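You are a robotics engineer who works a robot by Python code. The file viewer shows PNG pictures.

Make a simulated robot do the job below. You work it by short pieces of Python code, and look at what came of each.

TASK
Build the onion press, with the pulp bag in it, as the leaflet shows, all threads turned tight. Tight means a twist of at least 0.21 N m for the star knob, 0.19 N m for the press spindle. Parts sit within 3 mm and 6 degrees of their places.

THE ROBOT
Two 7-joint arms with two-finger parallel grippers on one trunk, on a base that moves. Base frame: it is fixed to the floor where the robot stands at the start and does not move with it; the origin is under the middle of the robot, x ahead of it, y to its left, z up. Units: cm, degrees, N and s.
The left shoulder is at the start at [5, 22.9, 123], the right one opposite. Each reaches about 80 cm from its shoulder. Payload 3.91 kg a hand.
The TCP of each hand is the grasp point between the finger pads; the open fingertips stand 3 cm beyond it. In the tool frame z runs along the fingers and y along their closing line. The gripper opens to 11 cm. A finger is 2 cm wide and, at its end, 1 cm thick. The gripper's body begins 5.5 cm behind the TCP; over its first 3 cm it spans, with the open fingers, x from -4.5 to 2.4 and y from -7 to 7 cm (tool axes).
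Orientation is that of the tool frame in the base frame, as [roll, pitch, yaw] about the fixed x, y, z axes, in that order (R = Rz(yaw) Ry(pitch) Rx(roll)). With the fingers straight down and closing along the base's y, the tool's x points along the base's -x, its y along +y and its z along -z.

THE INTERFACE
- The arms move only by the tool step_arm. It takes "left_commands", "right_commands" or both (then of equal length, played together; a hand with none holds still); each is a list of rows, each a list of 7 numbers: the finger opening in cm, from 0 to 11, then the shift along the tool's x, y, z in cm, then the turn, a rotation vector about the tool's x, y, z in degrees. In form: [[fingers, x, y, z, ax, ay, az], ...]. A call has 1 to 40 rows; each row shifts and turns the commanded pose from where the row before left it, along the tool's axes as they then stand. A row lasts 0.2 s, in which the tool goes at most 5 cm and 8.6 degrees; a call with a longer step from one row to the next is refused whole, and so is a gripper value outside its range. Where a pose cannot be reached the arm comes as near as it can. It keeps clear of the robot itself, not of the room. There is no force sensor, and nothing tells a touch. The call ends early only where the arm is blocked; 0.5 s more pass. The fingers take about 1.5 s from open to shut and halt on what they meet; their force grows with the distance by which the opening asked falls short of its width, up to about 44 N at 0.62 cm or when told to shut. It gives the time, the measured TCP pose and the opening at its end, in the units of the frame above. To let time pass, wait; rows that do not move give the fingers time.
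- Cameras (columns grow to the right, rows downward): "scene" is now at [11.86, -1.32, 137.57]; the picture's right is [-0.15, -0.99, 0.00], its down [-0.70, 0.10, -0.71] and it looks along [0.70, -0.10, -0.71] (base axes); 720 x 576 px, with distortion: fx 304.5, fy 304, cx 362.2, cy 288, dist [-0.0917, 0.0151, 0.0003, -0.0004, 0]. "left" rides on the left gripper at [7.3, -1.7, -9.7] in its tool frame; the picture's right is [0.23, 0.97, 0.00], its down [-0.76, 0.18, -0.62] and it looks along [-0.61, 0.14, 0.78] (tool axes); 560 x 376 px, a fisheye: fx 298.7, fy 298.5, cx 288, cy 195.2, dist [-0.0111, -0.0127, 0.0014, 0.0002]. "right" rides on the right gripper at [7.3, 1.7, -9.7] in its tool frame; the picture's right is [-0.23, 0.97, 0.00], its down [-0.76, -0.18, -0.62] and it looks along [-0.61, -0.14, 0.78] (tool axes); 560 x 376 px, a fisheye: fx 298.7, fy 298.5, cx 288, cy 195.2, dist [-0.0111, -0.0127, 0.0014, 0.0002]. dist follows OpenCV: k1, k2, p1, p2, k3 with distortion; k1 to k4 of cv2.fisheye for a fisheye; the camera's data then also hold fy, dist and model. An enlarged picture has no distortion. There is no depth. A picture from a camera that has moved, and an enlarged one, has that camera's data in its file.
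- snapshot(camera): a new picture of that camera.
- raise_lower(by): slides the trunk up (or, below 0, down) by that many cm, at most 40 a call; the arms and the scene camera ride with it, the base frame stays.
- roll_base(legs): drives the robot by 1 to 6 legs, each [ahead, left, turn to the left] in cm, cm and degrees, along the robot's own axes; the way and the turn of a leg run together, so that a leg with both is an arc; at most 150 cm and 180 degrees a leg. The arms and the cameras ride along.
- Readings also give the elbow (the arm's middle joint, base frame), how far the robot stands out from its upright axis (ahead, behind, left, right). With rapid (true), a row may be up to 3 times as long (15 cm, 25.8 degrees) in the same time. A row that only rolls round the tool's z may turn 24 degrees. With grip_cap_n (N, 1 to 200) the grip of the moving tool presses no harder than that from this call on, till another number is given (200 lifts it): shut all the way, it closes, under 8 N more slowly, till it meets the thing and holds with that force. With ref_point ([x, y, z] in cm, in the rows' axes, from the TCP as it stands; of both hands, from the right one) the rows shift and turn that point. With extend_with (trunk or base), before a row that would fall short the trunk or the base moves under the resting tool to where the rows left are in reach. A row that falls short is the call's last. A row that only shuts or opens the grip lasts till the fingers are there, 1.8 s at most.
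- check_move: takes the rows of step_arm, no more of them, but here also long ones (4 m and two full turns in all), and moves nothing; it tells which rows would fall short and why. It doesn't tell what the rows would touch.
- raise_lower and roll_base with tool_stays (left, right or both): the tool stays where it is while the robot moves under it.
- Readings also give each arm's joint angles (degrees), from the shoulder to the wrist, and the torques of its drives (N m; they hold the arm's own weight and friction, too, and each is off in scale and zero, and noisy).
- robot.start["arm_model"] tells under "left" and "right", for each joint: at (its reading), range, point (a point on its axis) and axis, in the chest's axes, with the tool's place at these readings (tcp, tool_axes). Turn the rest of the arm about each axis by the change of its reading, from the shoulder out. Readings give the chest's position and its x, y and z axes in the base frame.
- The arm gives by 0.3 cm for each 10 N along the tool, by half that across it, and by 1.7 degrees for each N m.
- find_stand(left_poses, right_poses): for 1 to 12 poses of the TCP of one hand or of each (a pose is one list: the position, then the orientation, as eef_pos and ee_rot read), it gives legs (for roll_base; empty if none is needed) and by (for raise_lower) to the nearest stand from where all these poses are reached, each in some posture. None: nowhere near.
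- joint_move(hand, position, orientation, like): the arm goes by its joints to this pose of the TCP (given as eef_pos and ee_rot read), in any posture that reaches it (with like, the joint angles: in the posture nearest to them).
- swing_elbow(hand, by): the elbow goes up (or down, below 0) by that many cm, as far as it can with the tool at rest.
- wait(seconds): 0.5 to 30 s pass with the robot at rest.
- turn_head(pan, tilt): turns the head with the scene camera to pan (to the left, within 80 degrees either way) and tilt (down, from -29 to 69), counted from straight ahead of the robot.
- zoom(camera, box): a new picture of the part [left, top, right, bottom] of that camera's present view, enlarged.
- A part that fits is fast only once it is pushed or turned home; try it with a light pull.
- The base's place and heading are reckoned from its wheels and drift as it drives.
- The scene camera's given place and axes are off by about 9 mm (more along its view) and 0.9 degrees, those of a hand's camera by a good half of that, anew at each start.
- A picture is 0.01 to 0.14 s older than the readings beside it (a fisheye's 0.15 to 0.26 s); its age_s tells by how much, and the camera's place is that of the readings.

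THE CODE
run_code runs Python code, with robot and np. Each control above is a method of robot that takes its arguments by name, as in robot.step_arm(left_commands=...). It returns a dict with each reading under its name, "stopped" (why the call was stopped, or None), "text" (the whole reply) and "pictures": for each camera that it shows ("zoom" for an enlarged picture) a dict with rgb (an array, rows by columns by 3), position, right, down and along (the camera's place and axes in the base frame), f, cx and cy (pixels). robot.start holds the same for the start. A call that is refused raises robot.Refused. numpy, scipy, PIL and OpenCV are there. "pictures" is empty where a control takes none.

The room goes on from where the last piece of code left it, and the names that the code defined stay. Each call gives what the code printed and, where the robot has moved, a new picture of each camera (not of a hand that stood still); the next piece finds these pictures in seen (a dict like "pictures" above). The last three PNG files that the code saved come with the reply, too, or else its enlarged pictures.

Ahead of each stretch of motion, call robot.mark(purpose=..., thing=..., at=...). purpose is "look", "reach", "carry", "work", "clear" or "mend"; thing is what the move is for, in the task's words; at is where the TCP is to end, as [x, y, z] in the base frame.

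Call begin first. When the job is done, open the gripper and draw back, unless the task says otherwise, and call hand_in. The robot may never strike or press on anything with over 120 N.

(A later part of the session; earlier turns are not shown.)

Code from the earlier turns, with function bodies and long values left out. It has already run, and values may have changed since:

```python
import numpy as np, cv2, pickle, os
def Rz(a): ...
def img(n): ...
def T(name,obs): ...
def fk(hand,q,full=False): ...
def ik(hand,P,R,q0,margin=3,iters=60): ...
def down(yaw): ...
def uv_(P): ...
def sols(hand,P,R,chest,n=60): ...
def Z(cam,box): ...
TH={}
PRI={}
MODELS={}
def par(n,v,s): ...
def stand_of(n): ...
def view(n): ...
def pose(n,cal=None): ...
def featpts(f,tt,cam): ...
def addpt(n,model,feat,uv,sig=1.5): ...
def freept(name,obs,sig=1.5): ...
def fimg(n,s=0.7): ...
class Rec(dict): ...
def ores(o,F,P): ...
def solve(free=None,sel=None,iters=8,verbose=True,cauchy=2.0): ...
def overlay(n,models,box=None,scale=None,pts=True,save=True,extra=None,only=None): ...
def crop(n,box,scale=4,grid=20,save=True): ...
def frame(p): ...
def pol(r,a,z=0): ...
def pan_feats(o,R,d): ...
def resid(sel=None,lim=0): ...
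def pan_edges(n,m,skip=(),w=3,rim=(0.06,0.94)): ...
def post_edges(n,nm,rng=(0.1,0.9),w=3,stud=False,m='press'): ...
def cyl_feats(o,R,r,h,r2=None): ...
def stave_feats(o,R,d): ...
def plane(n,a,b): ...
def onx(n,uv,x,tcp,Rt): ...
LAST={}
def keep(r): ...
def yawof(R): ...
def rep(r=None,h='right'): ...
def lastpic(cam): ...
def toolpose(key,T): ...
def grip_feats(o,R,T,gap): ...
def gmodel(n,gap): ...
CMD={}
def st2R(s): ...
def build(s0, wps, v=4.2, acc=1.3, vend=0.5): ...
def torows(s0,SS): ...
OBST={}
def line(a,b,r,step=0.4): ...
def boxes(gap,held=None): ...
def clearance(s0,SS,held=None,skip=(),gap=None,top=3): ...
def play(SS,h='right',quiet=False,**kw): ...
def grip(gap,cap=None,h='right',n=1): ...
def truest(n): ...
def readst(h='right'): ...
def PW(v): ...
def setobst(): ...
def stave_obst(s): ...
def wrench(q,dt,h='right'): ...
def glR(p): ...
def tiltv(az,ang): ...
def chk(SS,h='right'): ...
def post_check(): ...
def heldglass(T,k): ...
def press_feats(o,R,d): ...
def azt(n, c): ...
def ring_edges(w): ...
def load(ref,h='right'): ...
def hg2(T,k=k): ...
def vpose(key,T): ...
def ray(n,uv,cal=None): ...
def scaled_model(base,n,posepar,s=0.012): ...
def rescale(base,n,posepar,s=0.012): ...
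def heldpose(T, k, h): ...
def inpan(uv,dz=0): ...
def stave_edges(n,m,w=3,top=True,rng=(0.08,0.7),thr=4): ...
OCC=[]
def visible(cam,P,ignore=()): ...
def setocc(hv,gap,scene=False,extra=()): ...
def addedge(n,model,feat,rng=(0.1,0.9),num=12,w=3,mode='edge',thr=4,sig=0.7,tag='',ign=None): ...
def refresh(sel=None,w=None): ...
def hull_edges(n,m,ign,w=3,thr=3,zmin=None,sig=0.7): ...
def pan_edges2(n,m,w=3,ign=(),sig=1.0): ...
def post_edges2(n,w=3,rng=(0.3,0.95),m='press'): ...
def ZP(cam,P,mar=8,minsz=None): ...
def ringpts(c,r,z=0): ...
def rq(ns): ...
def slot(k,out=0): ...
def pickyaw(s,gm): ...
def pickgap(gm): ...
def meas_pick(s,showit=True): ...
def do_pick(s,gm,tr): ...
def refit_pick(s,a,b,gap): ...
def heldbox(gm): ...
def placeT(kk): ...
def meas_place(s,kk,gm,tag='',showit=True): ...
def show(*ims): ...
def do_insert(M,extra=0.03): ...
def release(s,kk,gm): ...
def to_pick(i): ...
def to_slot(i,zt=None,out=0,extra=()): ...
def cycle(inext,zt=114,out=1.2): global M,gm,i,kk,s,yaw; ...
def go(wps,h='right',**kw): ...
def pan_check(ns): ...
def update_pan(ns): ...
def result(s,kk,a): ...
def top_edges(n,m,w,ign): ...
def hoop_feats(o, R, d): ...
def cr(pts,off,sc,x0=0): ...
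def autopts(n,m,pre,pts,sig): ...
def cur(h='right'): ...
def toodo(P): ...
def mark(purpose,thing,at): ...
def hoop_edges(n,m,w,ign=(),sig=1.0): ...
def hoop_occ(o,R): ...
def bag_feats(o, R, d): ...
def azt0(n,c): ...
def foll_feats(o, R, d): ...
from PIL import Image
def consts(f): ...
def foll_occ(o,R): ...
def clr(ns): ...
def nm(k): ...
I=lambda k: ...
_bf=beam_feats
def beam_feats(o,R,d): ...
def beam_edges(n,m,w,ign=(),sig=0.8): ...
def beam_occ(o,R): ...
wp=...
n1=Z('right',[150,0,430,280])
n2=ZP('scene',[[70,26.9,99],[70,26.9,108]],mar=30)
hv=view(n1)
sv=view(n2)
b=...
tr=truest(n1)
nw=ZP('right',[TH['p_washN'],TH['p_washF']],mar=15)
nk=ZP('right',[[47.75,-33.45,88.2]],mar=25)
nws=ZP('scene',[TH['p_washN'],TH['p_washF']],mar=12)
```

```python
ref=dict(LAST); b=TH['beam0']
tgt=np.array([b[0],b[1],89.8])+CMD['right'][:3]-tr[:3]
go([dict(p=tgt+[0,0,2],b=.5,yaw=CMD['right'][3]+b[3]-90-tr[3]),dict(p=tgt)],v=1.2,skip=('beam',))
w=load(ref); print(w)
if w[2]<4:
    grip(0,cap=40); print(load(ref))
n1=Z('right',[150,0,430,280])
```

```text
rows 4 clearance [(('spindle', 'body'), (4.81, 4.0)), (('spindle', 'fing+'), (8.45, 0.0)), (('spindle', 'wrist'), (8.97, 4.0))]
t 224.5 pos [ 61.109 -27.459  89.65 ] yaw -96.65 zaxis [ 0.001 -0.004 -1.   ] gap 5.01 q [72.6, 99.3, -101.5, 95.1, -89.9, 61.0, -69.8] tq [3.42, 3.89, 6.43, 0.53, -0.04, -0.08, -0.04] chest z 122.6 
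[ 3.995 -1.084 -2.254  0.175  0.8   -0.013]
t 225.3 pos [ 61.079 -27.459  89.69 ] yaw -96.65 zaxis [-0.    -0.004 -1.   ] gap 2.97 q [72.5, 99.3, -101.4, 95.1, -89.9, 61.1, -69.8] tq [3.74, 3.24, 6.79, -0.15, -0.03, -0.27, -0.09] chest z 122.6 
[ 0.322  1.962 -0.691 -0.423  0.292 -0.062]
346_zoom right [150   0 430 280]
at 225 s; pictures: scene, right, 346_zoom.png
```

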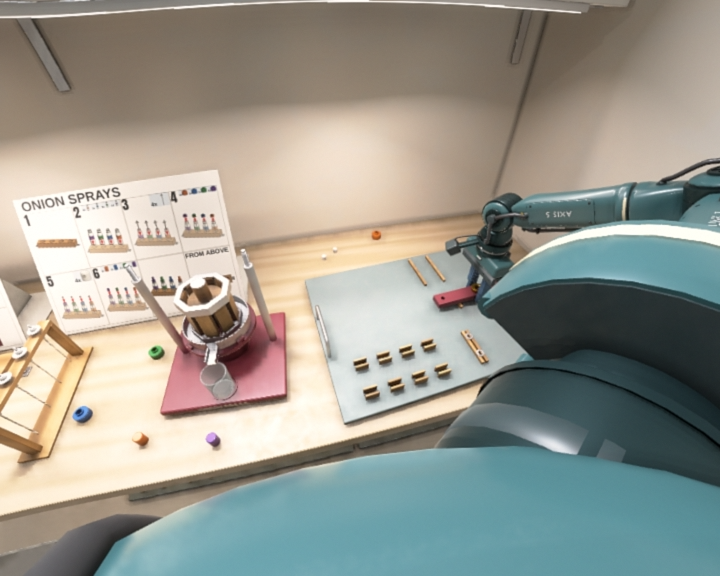

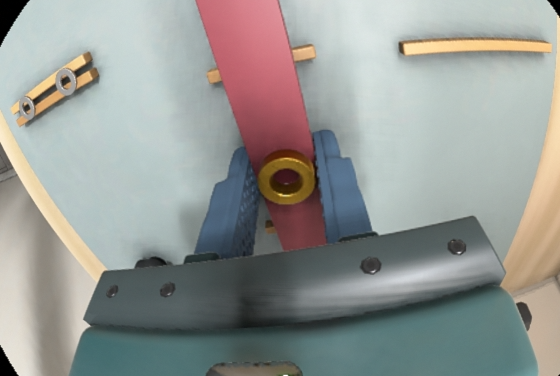

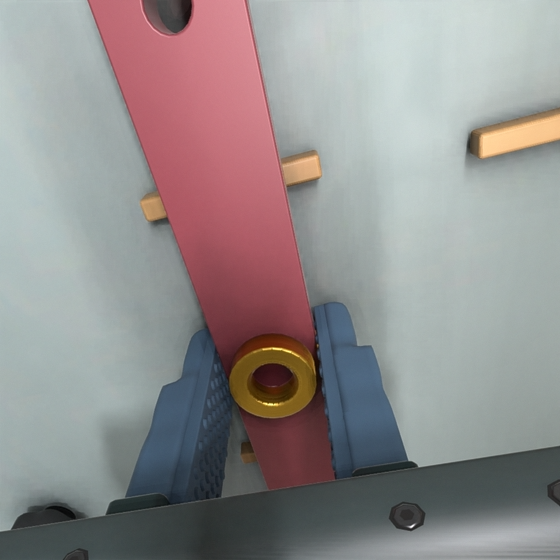

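```python
OBST.pop('beam',None)
P=TH['press']; print(TH['press_d'])
H=([-10.45,-1.55,0.5],[10.45,1.55,2.8])
mark('carry','crossbeam',[P[0],P[1],109.3])
c=CMD['right']
wp=[dict(p=[c[0],c[1],95],b=2.5),dict(p=[64.5,-7,112.5],b=6),dict(p=[66.5,8,114.5],yaw=P[3]-90,b=4),dict(p=[P[0]+.1,P[1]-0.05,114.3],b=0.8),dict(p=[P[0]+.1,P[1]-.05,112.8])]
go(wp,held=H,minc=0.4,v=3.8)
n1=Z('right',[150,0,430,280]); n2=ZP('scene',[PW([0,10,20]),PW([0,-10,20]),PW([0,0,26])],mar=10)
nL=ZP('scene',[PW([0,8.8,22.5])],mar=20); nR=ZP('scene',[PW([0,-8.8,22.5])],mar=20)
l1=ZP('left',[PW([0,10,20]),PW([0,-10,20]),PW([0,0,26])],mar=10)
n3=Z('right',[200,0,290,90])
show(*[Image.fromarray(img(n)) for n in (n1,n3,l1)]); show(*[Image.fromarray(img(n)) for n in (nL,n2,nR)])
```

```text
[ 9.628  2.266  2.425  0.307  6.781  6.568  0.854  6.364  0.487  8.807 19.77  22.621  0.742  0.39  12.689  6.841 10.968]
rows 22 clearance [(('postL', 'held'), (0.57, 22.0)), (('postR', 'held'), (0.57, 22.0)), (('postR', 'tip-'), (1.95, 17.25))]
t 230.2 pos [ 70.111  26.847 112.68 ] yaw -103.15 zaxis [ 0.003 -0.004 -1.   ] gap 2.97 q [95.4, 20.5, -82.1, 74.3, -87.9, 100.9, -4.3] tq [18.04, 0.07, 8.52, 0.33, 0.04, -0.07, -0.04] chest z 122.91 
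350_zoom right [150   0 430 280]
351_zoom scene [118. 210. 265. 310.]
352_zoom scene [ 77. 216. 177. 316.]
353_zoom scene [193. 201. 293. 301.]
354_zoom left [ 22. 166. 151. 265.]
355_zoom right [200   0 290  90]
at 230 s; pictures: scene, right, ov076.png, ov077.png
```

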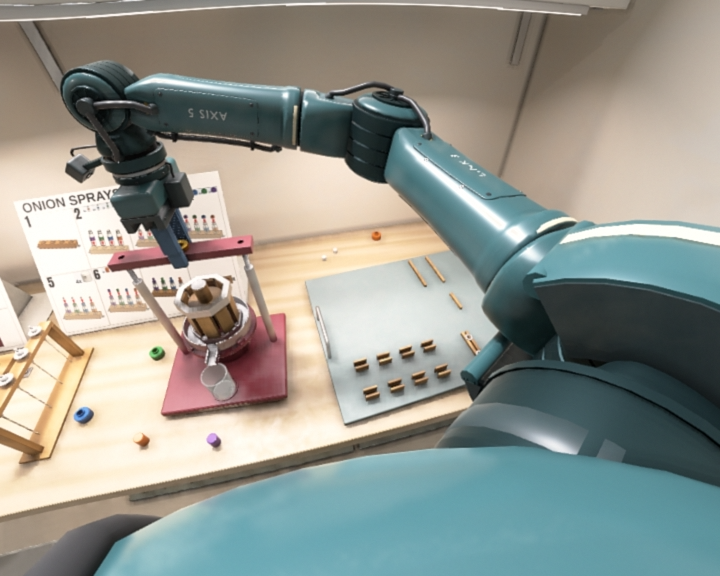

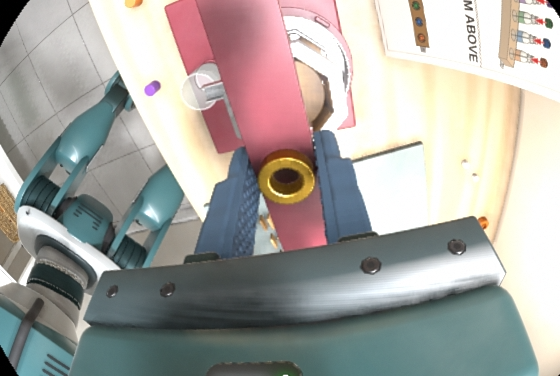

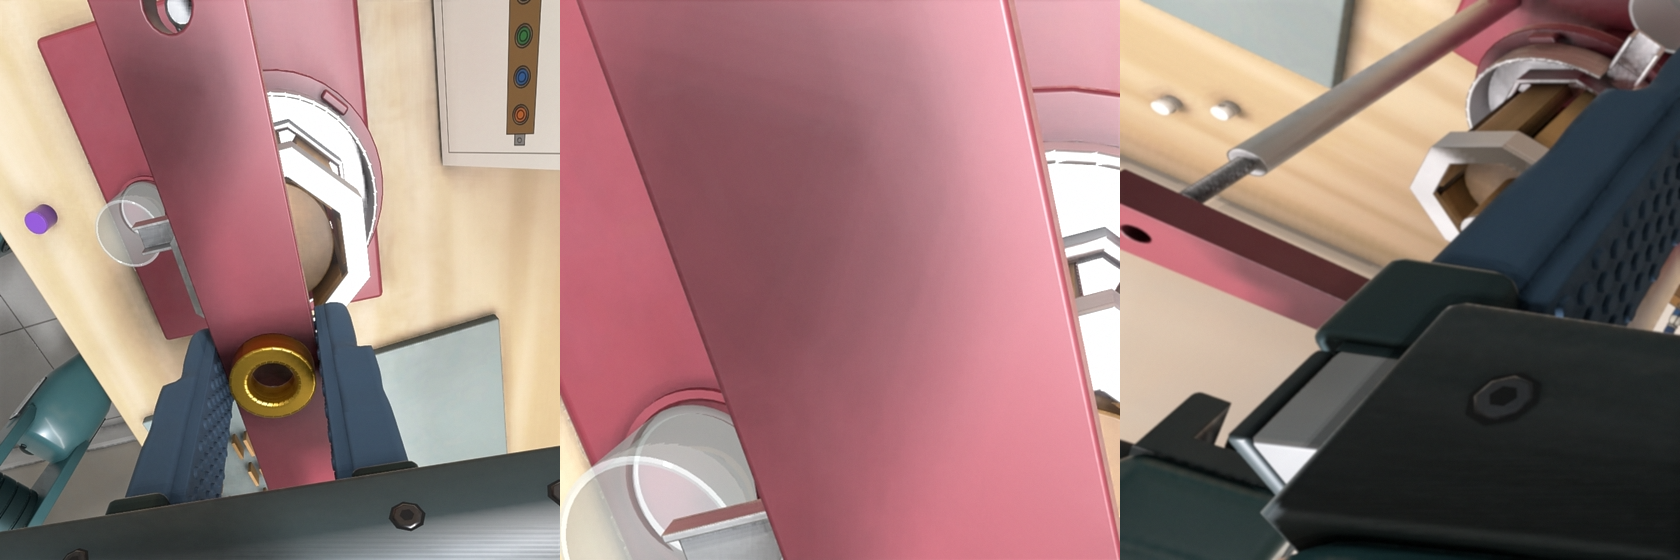

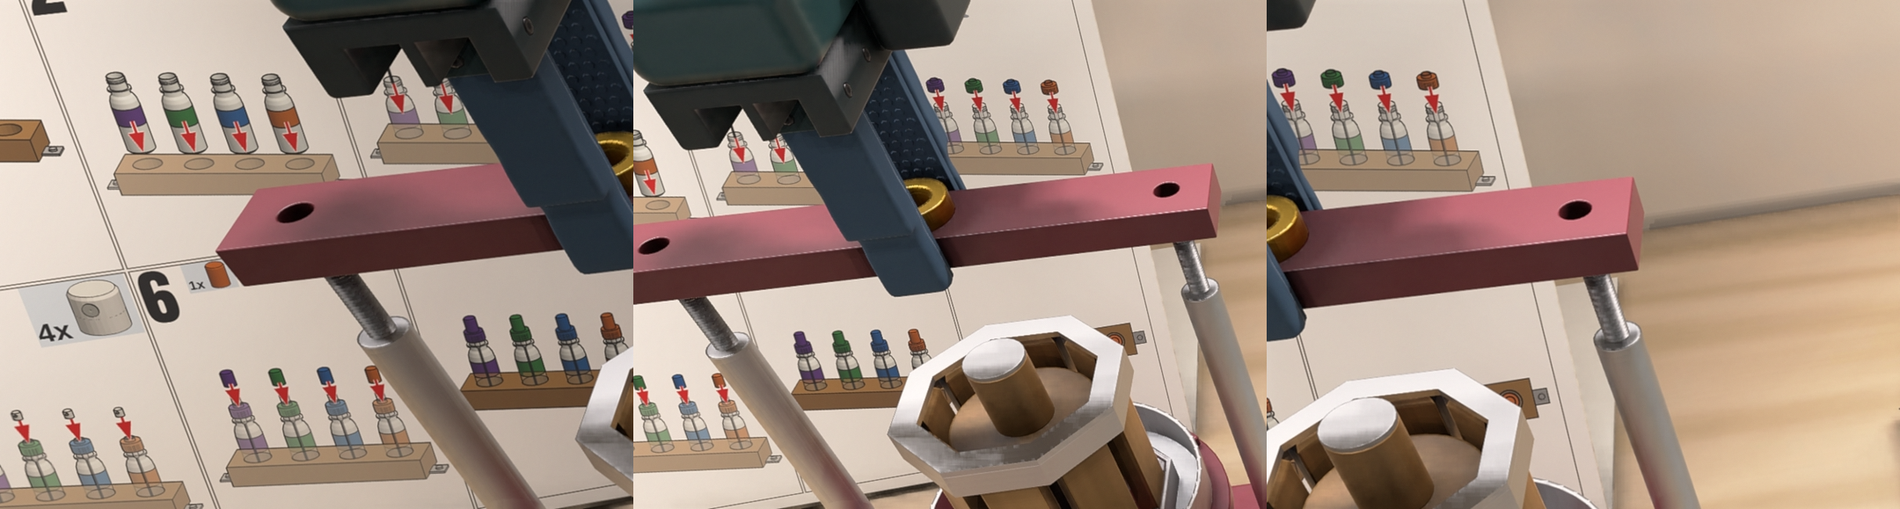

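```python
hv=view(n1); sv=view(n2); lv=view(l1); print(hv,sv,lv); PRI[hv][1][:]=[.1]*6
print(list(MODELS['press'](TH).keys()))
par('h_beam',[0,0,1.3,-90,0,0],[.3,.1,.3,1,2,2])
MODELS['hbm']=lambda T,k=hv: beam_feats(*heldpose(T,k,'h_beam'),T['beam_d'])
o,R=heldpose(TH,hv,'h_beam'); print(o,R)
if R[1,1]<0: TH['h_beam'][3]=90; PRI['h_beam'][0][3]=90
show(overlay(n1,['hbm','press','hoop1'],save=False,pts=False),overlay(l1,['hbm','press','hoop1'],save=False,pts=False))
show(overlay(nL,['hbm','press','hoop1'],save=False,pts=False),overlay(nR,['hbm','press','hoop1'],save=False,pts=False))
```

```text
v350_right v351_scene v354_left
['ringi', 'ringo', 'ringc', 'plat', 'platb', 'tab0', 'tab1', 'tab2', 'tab3', 'topL', 'shL', 'footL', 'topcL', 'shcL', 'postLa', 'studLa', 'postLb', 'studLb', 'cFL', 'cBL', 'topR', 'shR', 'footR', 'topcR', 'shcR', 'postRa', 'studRa', 'postRb', 'studRb', 'cFR', 'cBR', 'ringf', 'ringif']
[ 69.915  26.845 111.308] [[-0.973 -0.231 -0.001]
 [ 0.23  -0.973  0.003]
 [-0.002  0.003  1.   ]]
at 230 s; pictures: ov078.png, ov079.png
```

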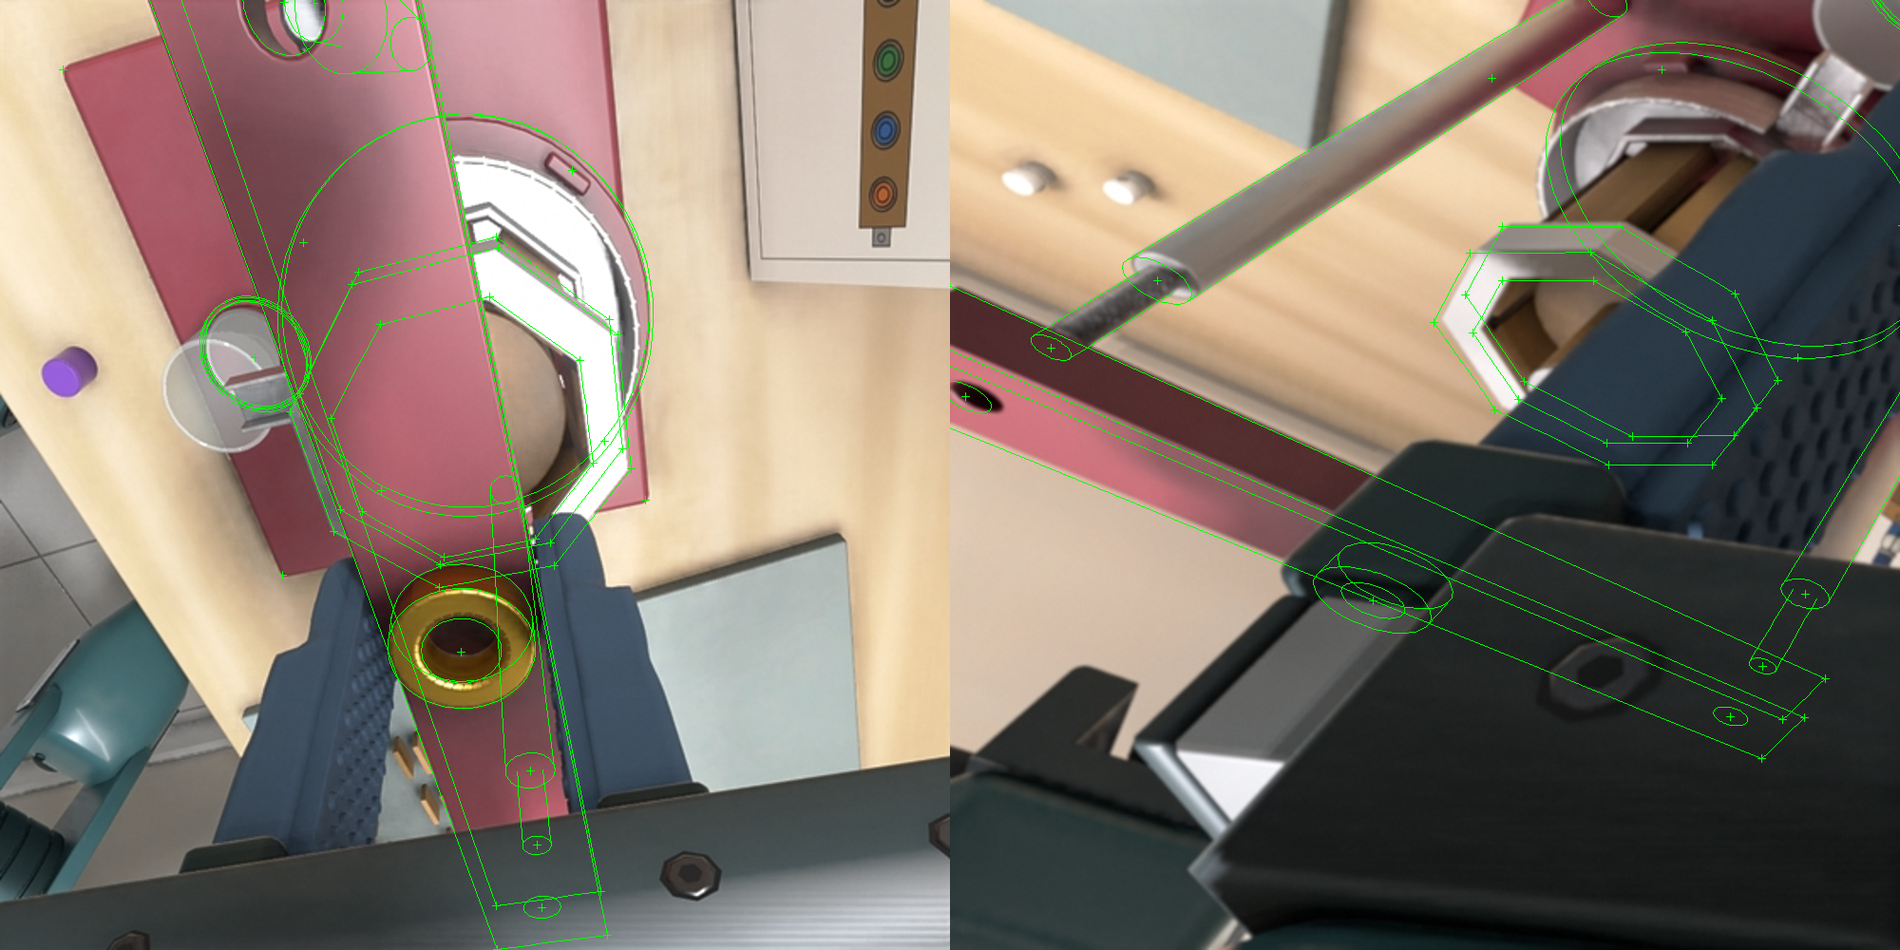

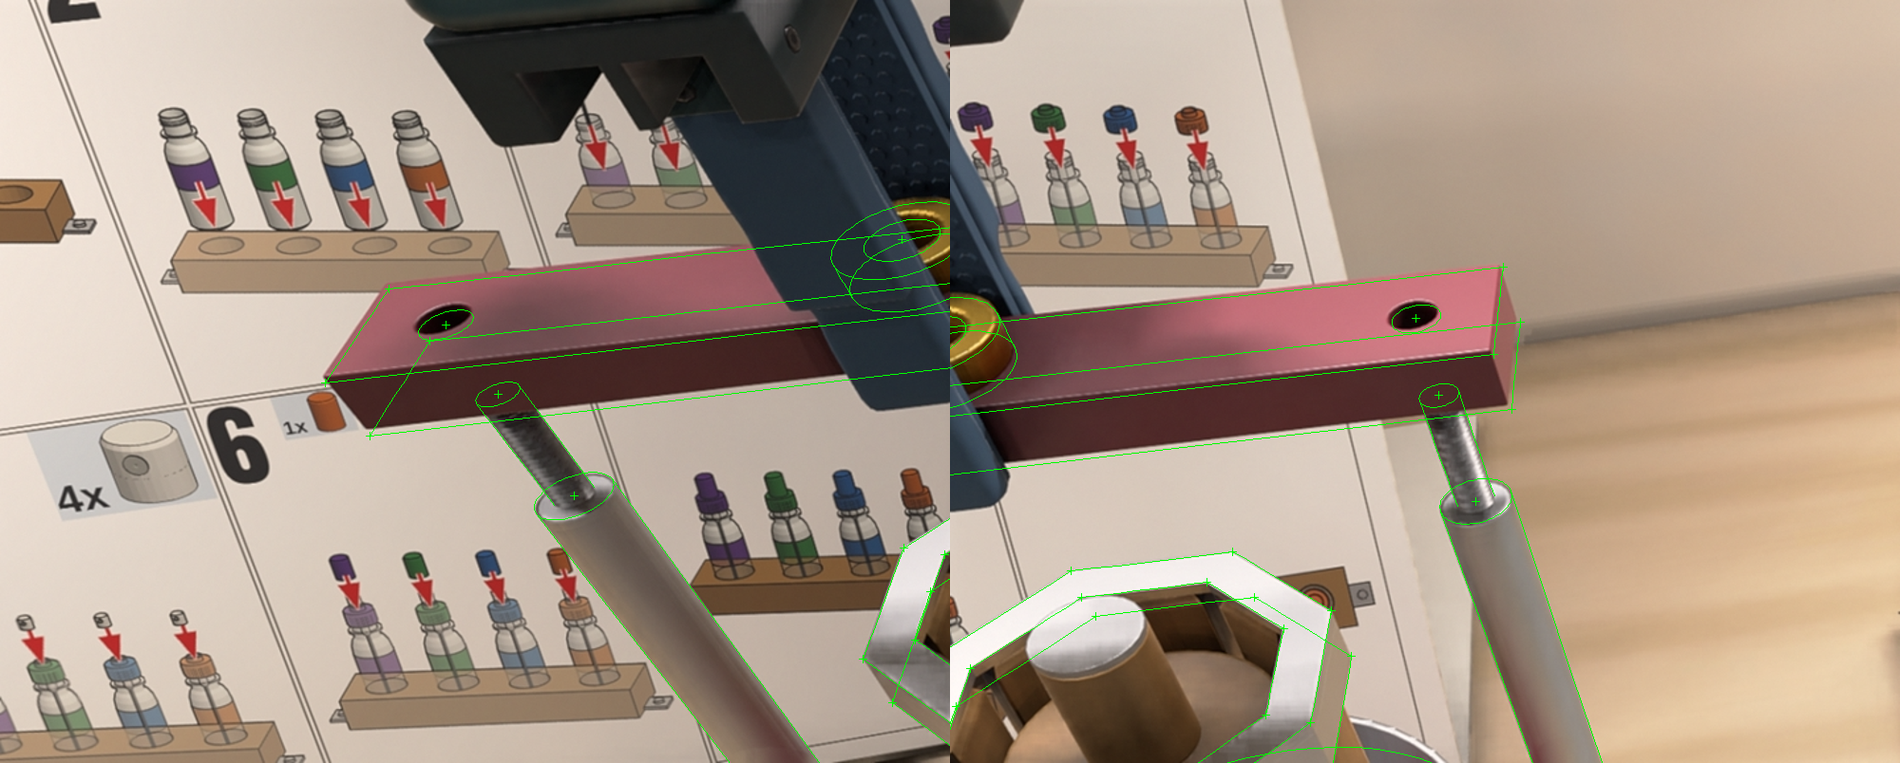

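```python
def leftocc():
    p,R=toolpose(lv,TH)
    return [('lbody',p,R,(-2.5,-6.5,-12),(2.6,6.5,-5.3)),('lf',p,R,(-1.3,-8,-5.5),(1.3,8,3.1))]
for w in (7,3,2):
    clr([n1,n2,n3,nL,nR,l1]); o,R=heldpose(TH,hv,'h_beam'); N=[]
    ex=beam_occ(o,R)+hoop_occ(*frame(TH['hoop1']))+foll_occ(*frame(TH['foll1']))
    for n in (n1,n3,n2,nL,nR,l1):
        setocc(hv,3.0,scene=n not in(n1,n3),extra=ex+(leftocc() if n==l1 else []))
        N.append((beam_edges(n,'hbm',w,ign=('beam',)),hoop_edges(n,'hoop1',w,('hoop',)),post_edges2(n,w)))
        if n not in (n1,n3):
            for s in 'LR':
                addedge(n,'press','sh'+s,(0,1),14,min(w,3),'edge',4,1.0,ign=('post','postL','postR','stud','studL','studR'))
    setocc(hv,3.0,extra=ex); addedge(n1,'press','plat',(0,1),60,w,'edge',3,1.0)
    for k,uv in (('cFL',(65/950*560,70/950*560)),('cBR',(647/950*560,501/950*560)),('cFR',(282/950*560,575/950*560))): addpt(n1,'press',k,uv,1.5)
    solve(free=[hv,sv,lv,'h_beam'],verbose=(w==2),iters=5); print(N)
def beamerr():
    o,R=heldpose(TH,hv,'h_beam'); d=TH['beam_d']; Rp=Rz(TH['press'][3])
    for s in (1,-1): print('hole',s,Rp.T@(o+R@[0,s*d[3],-d[2]]-PW([0,s*TH['press_d'][9],TH['press_d'][11]])))
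    print('yaw',np.degrees(np.arctan2(R[1,0],R[0,0])),'z axis',Rp.T@R[:,2])
beamerr(); tr=truest(n1); print(tr,CMD['right'])
show(overlay(n1,['hbm','press','hoop1'],box=[100,0,300,200],save=False),overlay(l1,['hbm','press','hoop1'],box=[0,100,260,360],save=False))
show(overlay(nL,['hbm','press'],box=[220,180,520,480],save=False),overlay(nR,['hbm','press'],box=[220,180,520,480],save=False))
```

```text
[(48, 35, 0), (9, 0, 0), (80, 86, 40), (35, 22, 17), (51, 50, 15), (21, 0, 28)]
[(47, 36, 0), (9, 0, 0), (84, 87, 39), (43, 21, 17), (52, 49, 14), (23, 0, 27)]
n 12631 median |res| px 0.31
  h_beam [-0.033 -0.014  1.359 90.123  0.061  0.253] +- [0.01 0.01 0.02 0.06 0.16 0.08]
[(44, 36, 0), (9, 0, 0), (82, 87, 39), (42, 22, 16), (52, 49, 15), (24, 0, 27)]
hole 1 [ 0.019 -0.015  0.579]
hole -1 [ 0.078 -0.029  0.588]
yaw -13.33992526828187 z axis [-0.002  0.     1.   ]
[  70.037   26.91   112.728 -103.463   -0.285    0.01 ] [  70.077   26.856  112.8   -103.53     0.       0.       0.   ]
at 230 s; pictures: ov080.png, ov081.png
```

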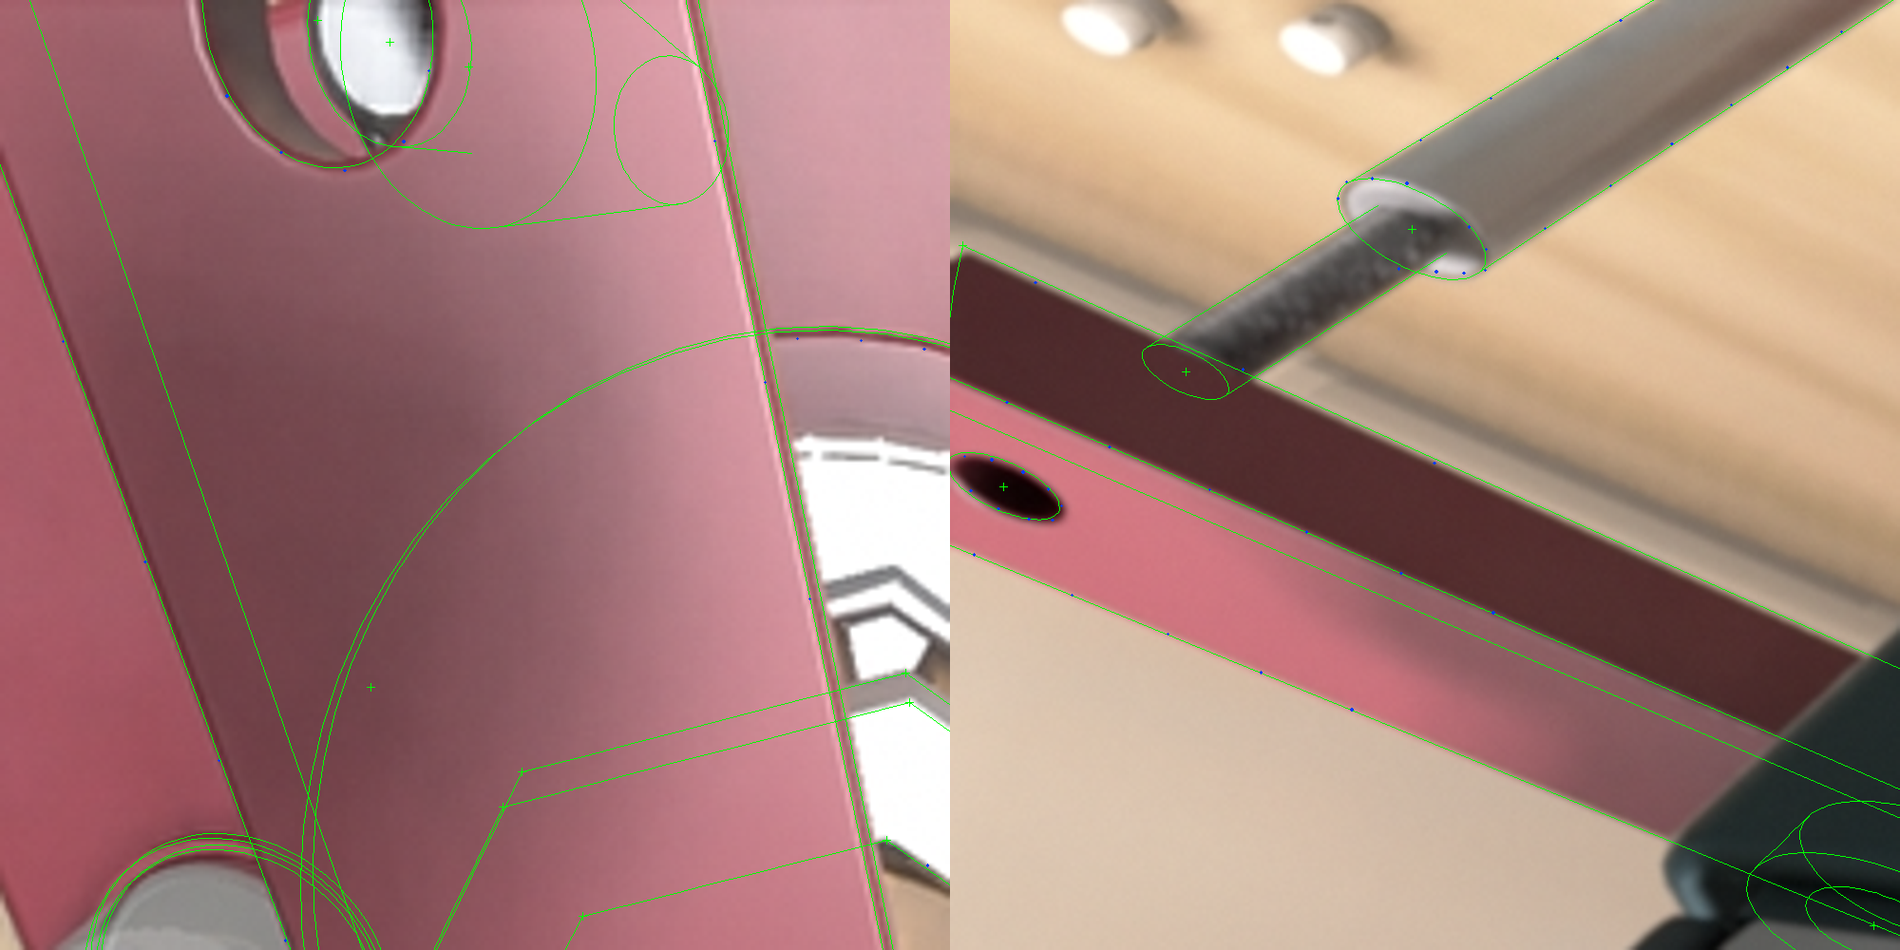

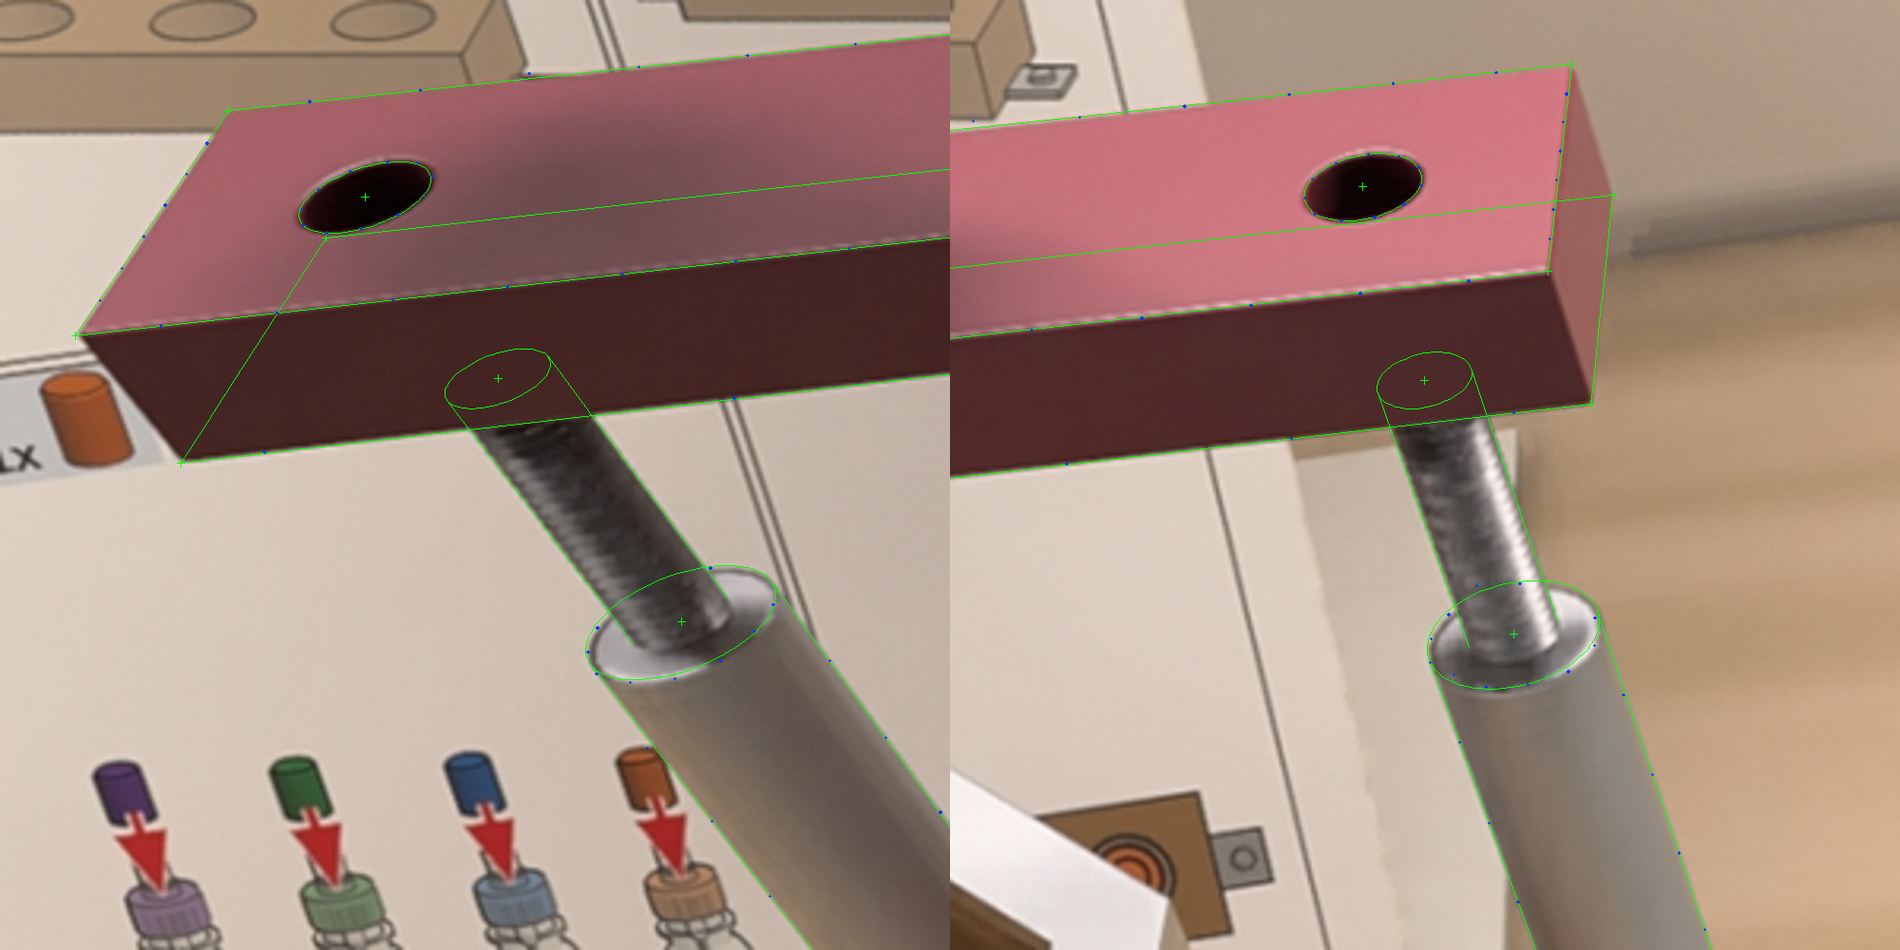

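```python
ref=dict(LAST); Rp=Rz(TH['press'][3])
p0=CMD['right'][:3]+Rp@[-0.05,0.02,0]; y0=CMD['right'][3]-0.19
go([dict(p=p0+[0,0,-0.25],yaw=y0,b=0.1),dict(p=p0+[0,0,-1.05])],v=0.4,check=False,settle=0)
w=load(ref); print(w)
if w[2]<4:
    go([dict(p=p0+[0,0,-3.5])],v=0.7,check=False,settle=1); print(load(ref))
n1=Z('right',[150,0,430,280]); nL=ZP('scene',[PW([0,8.8,22.5])],mar=20); nR=ZP('scene',[PW([0,-8.8,22.5])],mar=20)
show(*[Image.fromarray(img(n)) for n in (n1,nL,nR)])
```

```text
t 231.2 pos [ 69.961  26.898 111.69 ] yaw -103.75 zaxis [ 0.002 -0.006 -1.   ] gap 2.97 q [94.4, 20.8, -82.5, 74.9, -88.5, 100.0, -3.6] tq [17.7, 0.23, 8.53, 0.44, -0.01, -0.19, -0.03] chest z 122.91 
[ 1.016  0.606  0.953 -0.254  0.282  0.008]
t 232.4 pos [ 70.21   26.767 109.31 ] yaw -103.65 zaxis [ 0.002 -0.006 -1.   ] gap 2.97 q [92.3, 21.3, -83.5, 75.9, -89.9, 97.8, -3.5] tq [18.39, 0.24, 8.52, 0.01, -0.2, -0.04, -0.02] chest z 122.91 
[-1.526 -0.114 -0.502  0.196 -0.108  0.021]
359_zoom right [150   0 430 280]
360_zoom scene [ 78. 218. 178. 318.]
361_zoom scene [194. 203. 294. 303.]
at 232 s; pictures: scene, right, ov082.png
```

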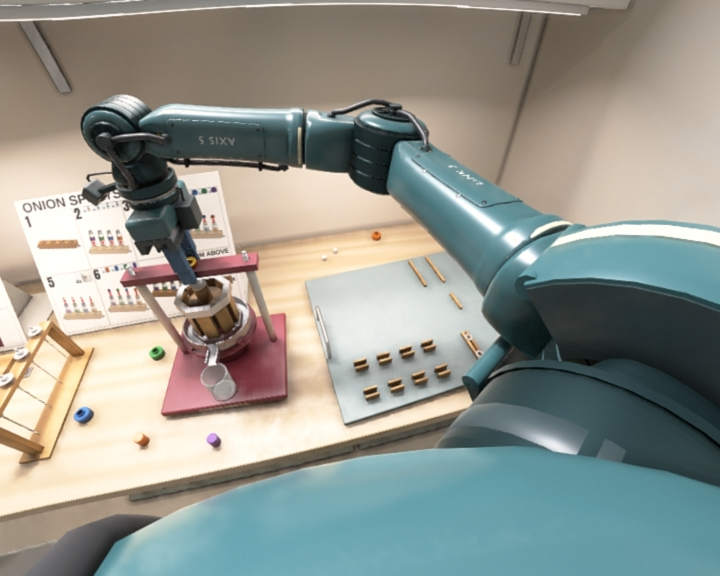

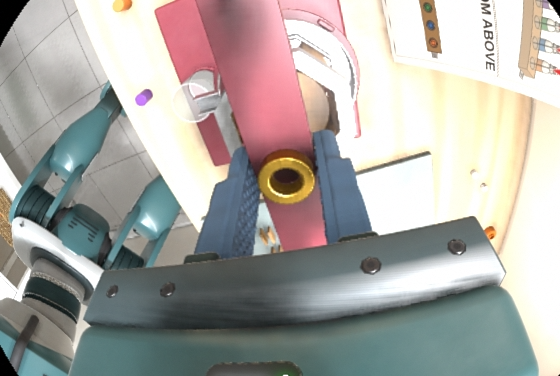

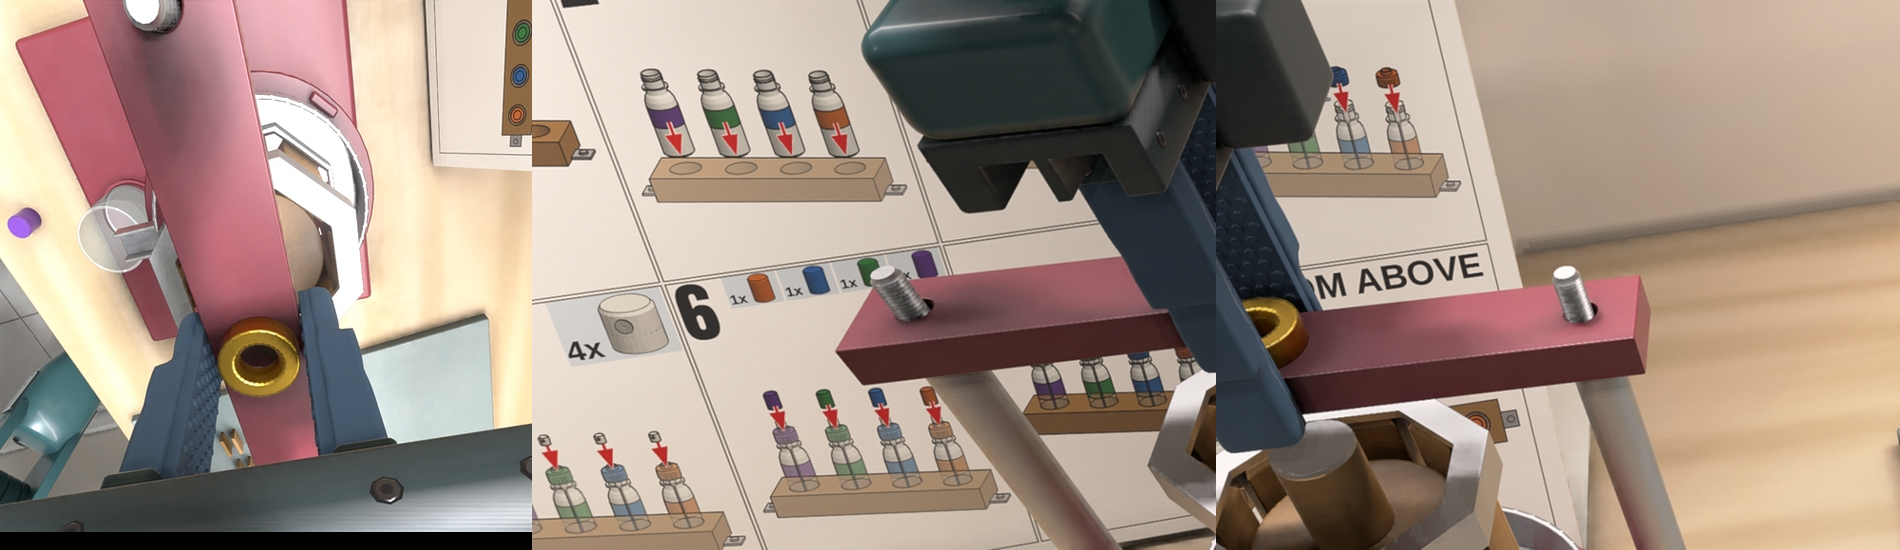

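```python
show(crop('340_zoom',[140,200,560,440],scale=2,grid=20,save=False),crop('342_zoom',[240,170,480,420],scale=3.5,grid=20,save=False))
show(I(297),I(46),I(45))
```

```text
at 232 s; pictures: ov083.png, ov084.png
```

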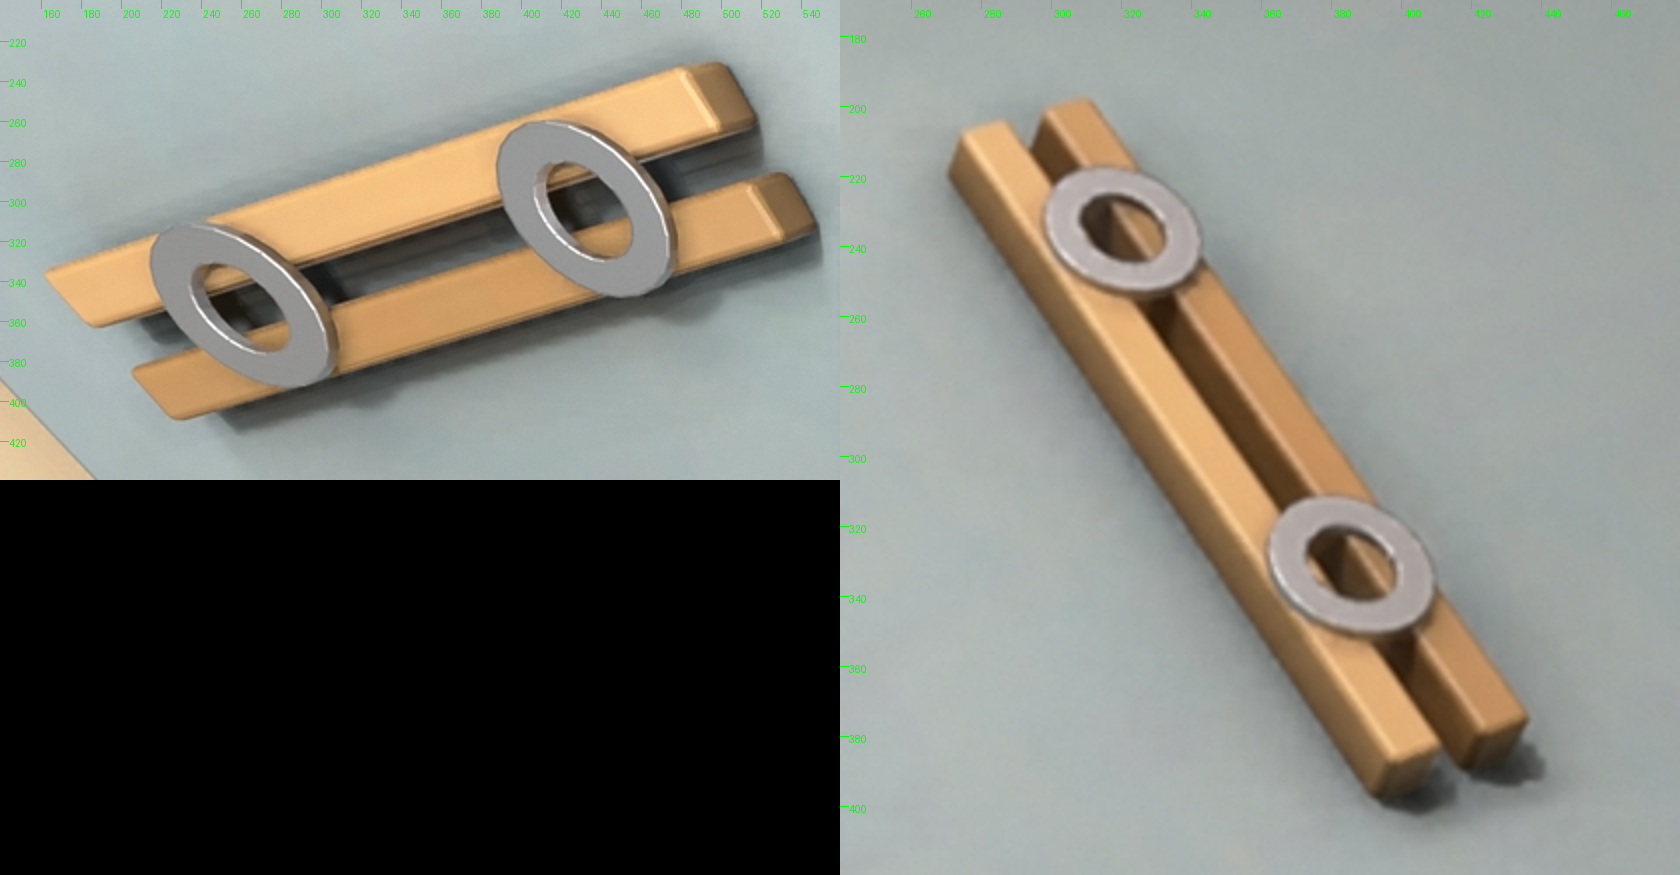

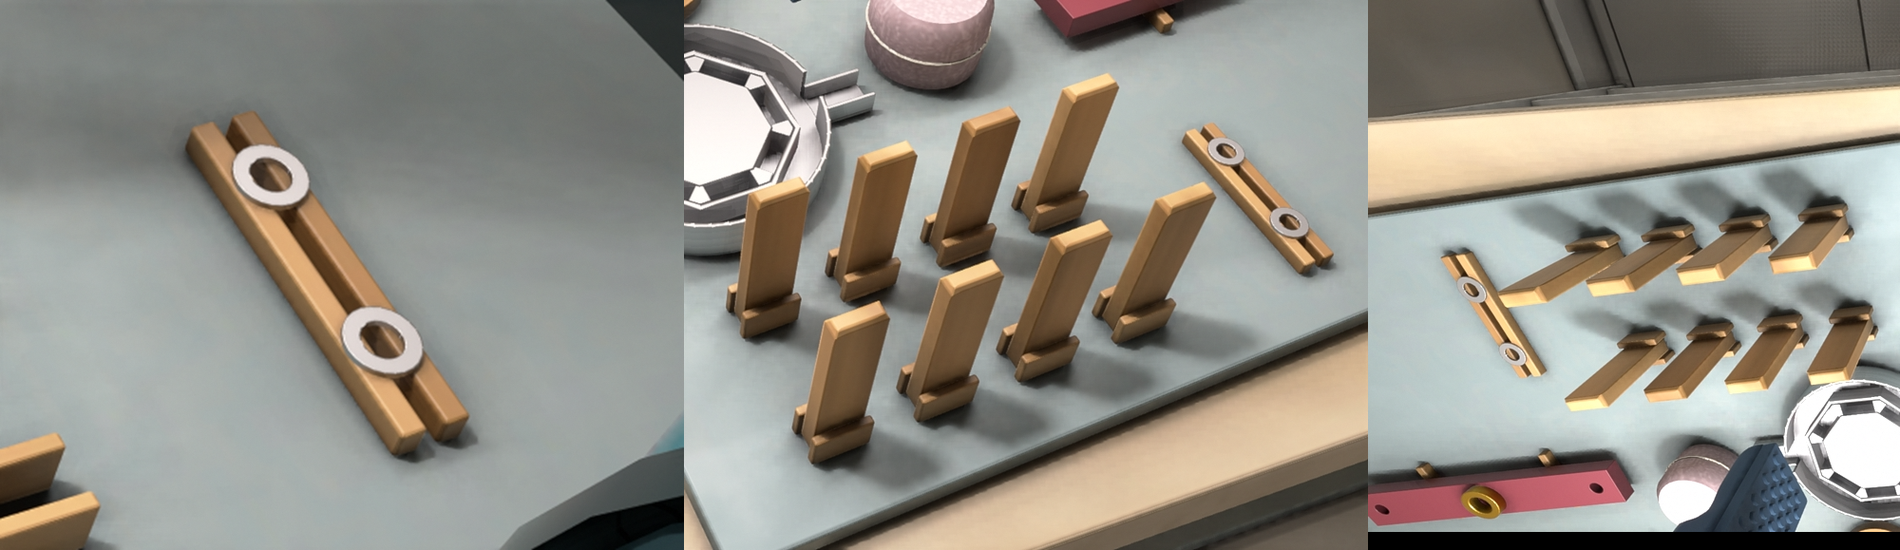

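```python
def wash_feats(o,R,d):
    b=o-R[:,2]*d[2]
    return {'ot':('circ',o,R,d[0]),'it':('circ',o,R,d[1]),'ob':('circ',b,R,d[0]),'ib':('circ',b,R,d[1]),'c':('pt',o)}
def rail_feats(o,R,d):
    L,yo,yi,h=d; P=lambda x,y,z:o+R@np.array([x,y,z]); F={}
    for s,t in ((1,'L'),(-1,'R')):
        F[t+'o']=('seg',P(-L,s*yo,0),P(L,s*yo,0)); F[t+'i']=('seg',P(-L,s*yi,0),P(L,s*yi,0)); F[t+'ob']=('seg',P(-L,s*yo,-h),P(L,s*yo,-h))
        F[t+'N']=('seg',P(-L,s*yi,0),P(-L,s*yo,0)); F[t+'F']=('seg',P(L,s*yi,0),P(L,s*yo,0)); F[t+'Nb']=('seg',P(-L,s*yi,-h),P(-L,s*yo,-h)); F[t+'Fb']=('seg',P(L,s*yi,-h),P(L,s*yo,-h))
        F[t+'Nc']=('pt',P(-L,s*(yi+yo)/2,0)); F[t+'Fc']=('pt',P(L,s*(yi+yo)/2,0)); F[t+'Nbc']=('pt',P(-L,s*(yi+yo)/2,-h)); F[t+'Fbc']=('pt',P(L,s*(yi+yo)/2,-h))
    return F
par('wash_d',[.8,.42,.16],[.2,.1,.03]); par('rail_d',[4.2,.8,.2,.8],[1,.3,.2,.2])
par('wN',[47.53,-17.84,87.2,0,0,0],[.5,.5,.5,.01,.1,.1]); par('wF',[51.78,-18.39,87.2,0,0,0],[.5,.5,.5,.01,.1,.1]); par('rail',[49.65,-18.1,87.03,-7,0,0],[.5,.5,.5,3,.05,.05])
for k in ('wN','wF'): MODELS[k]=lambda T,k=k: wash_feats(*frame(T[k]),T['wash_d'])
MODELS['rail']=lambda T: rail_feats(*frame(T['rail']),T['rail_d'])
addpt('340_zoom','wN','c',(260,353),1.5); addpt('340_zoom','wF','c',(431.5,305),1.5); addpt('342_zoom','wN','c',(386,330.5),1); addpt('342_zoom','wF','c',(320.5,235),1)
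for k,uv in dict(LNc=(173,349),RNc=(216,397),LFc=(491,249),RFc=(523,305),LFbc=(510,245),RFbc=(541,300)).items(): addpt('340_zoom','rail',k,uv,2)
for k,uv in dict(LFc=(281,205.5),RFc=(304.5,199),LNc=(404,384.5),RNc=(430,376.5),LNbc=(399.5,396),RNbc=(425,388)).items(): addpt('342_zoom','rail',k,uv,1.5)
solve(free=['wN','wF','rail','rail_d'],verbose=False)
OCC.clear()
for w in (4,2):
    for n in ('340_zoom','342_zoom','297_zoom','270_zoom','046_zoom','045_zoom'):
        for k in ('wN','wF'): addedge(n,k,'ot',(0,1),24,w,'edge',3,1); addedge(n,k,'it',(0,1),12,min(w,2),'edge',3,1.5)
        for k in ('Lo','Ro','Li','Ri'):
            t,_=pose(n); o,R=frame(TH['rail']); ly=(R.T@(t-o))[1]
            if k in (('Ro','Li') if ly>0 else ('Lo','Ri')):
                addedge(n,'rail',k,(0.42,0.58),5,w,'edge',3,.8,tag='m'); addedge(n,'rail',k,(0.02,0.1),3,w,'edge',3,.8,tag='a'); addedge(n,'rail',k,(0.9,0.98),3,w,'edge',3,.8,tag='b')
    solve(free=['wN','wF','rail','rail_d','wash_d'],verbose=w==2)
show(overlay('340_zoom',['wN','wF','rail'],box=[140,140,560,500],save=False),overlay('297_zoom',['wN','wF','rail'],box=[150,100,550,500],save=False))
```

```text
n 13217 median |res| px 0.32
  wash_d [0.789 0.437 0.16 ] +- [0.   0.01 0.03]
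  rail_d [3.979 0.787 0.215 0.677] +- [0.02 0.01 0.01 0.05]
  wN [ 47.523 -17.842  87.202  -0.      0.004   0.007] +- [0.01 0.01 0.01 0.01 0.1  0.1 ]
  wF [ 51.748 -18.393  87.2     0.      0.006   0.01 ] +- [0.01 0.01 0.01 0.01 0.1  0.1 ]
  rail [ 49.503 -18.077  86.985  -6.419   0.     -0.004] +- [0.02 0.01 0.02 0.05 0.05 0.05]
at 232 s; pictures: ov085.png
```

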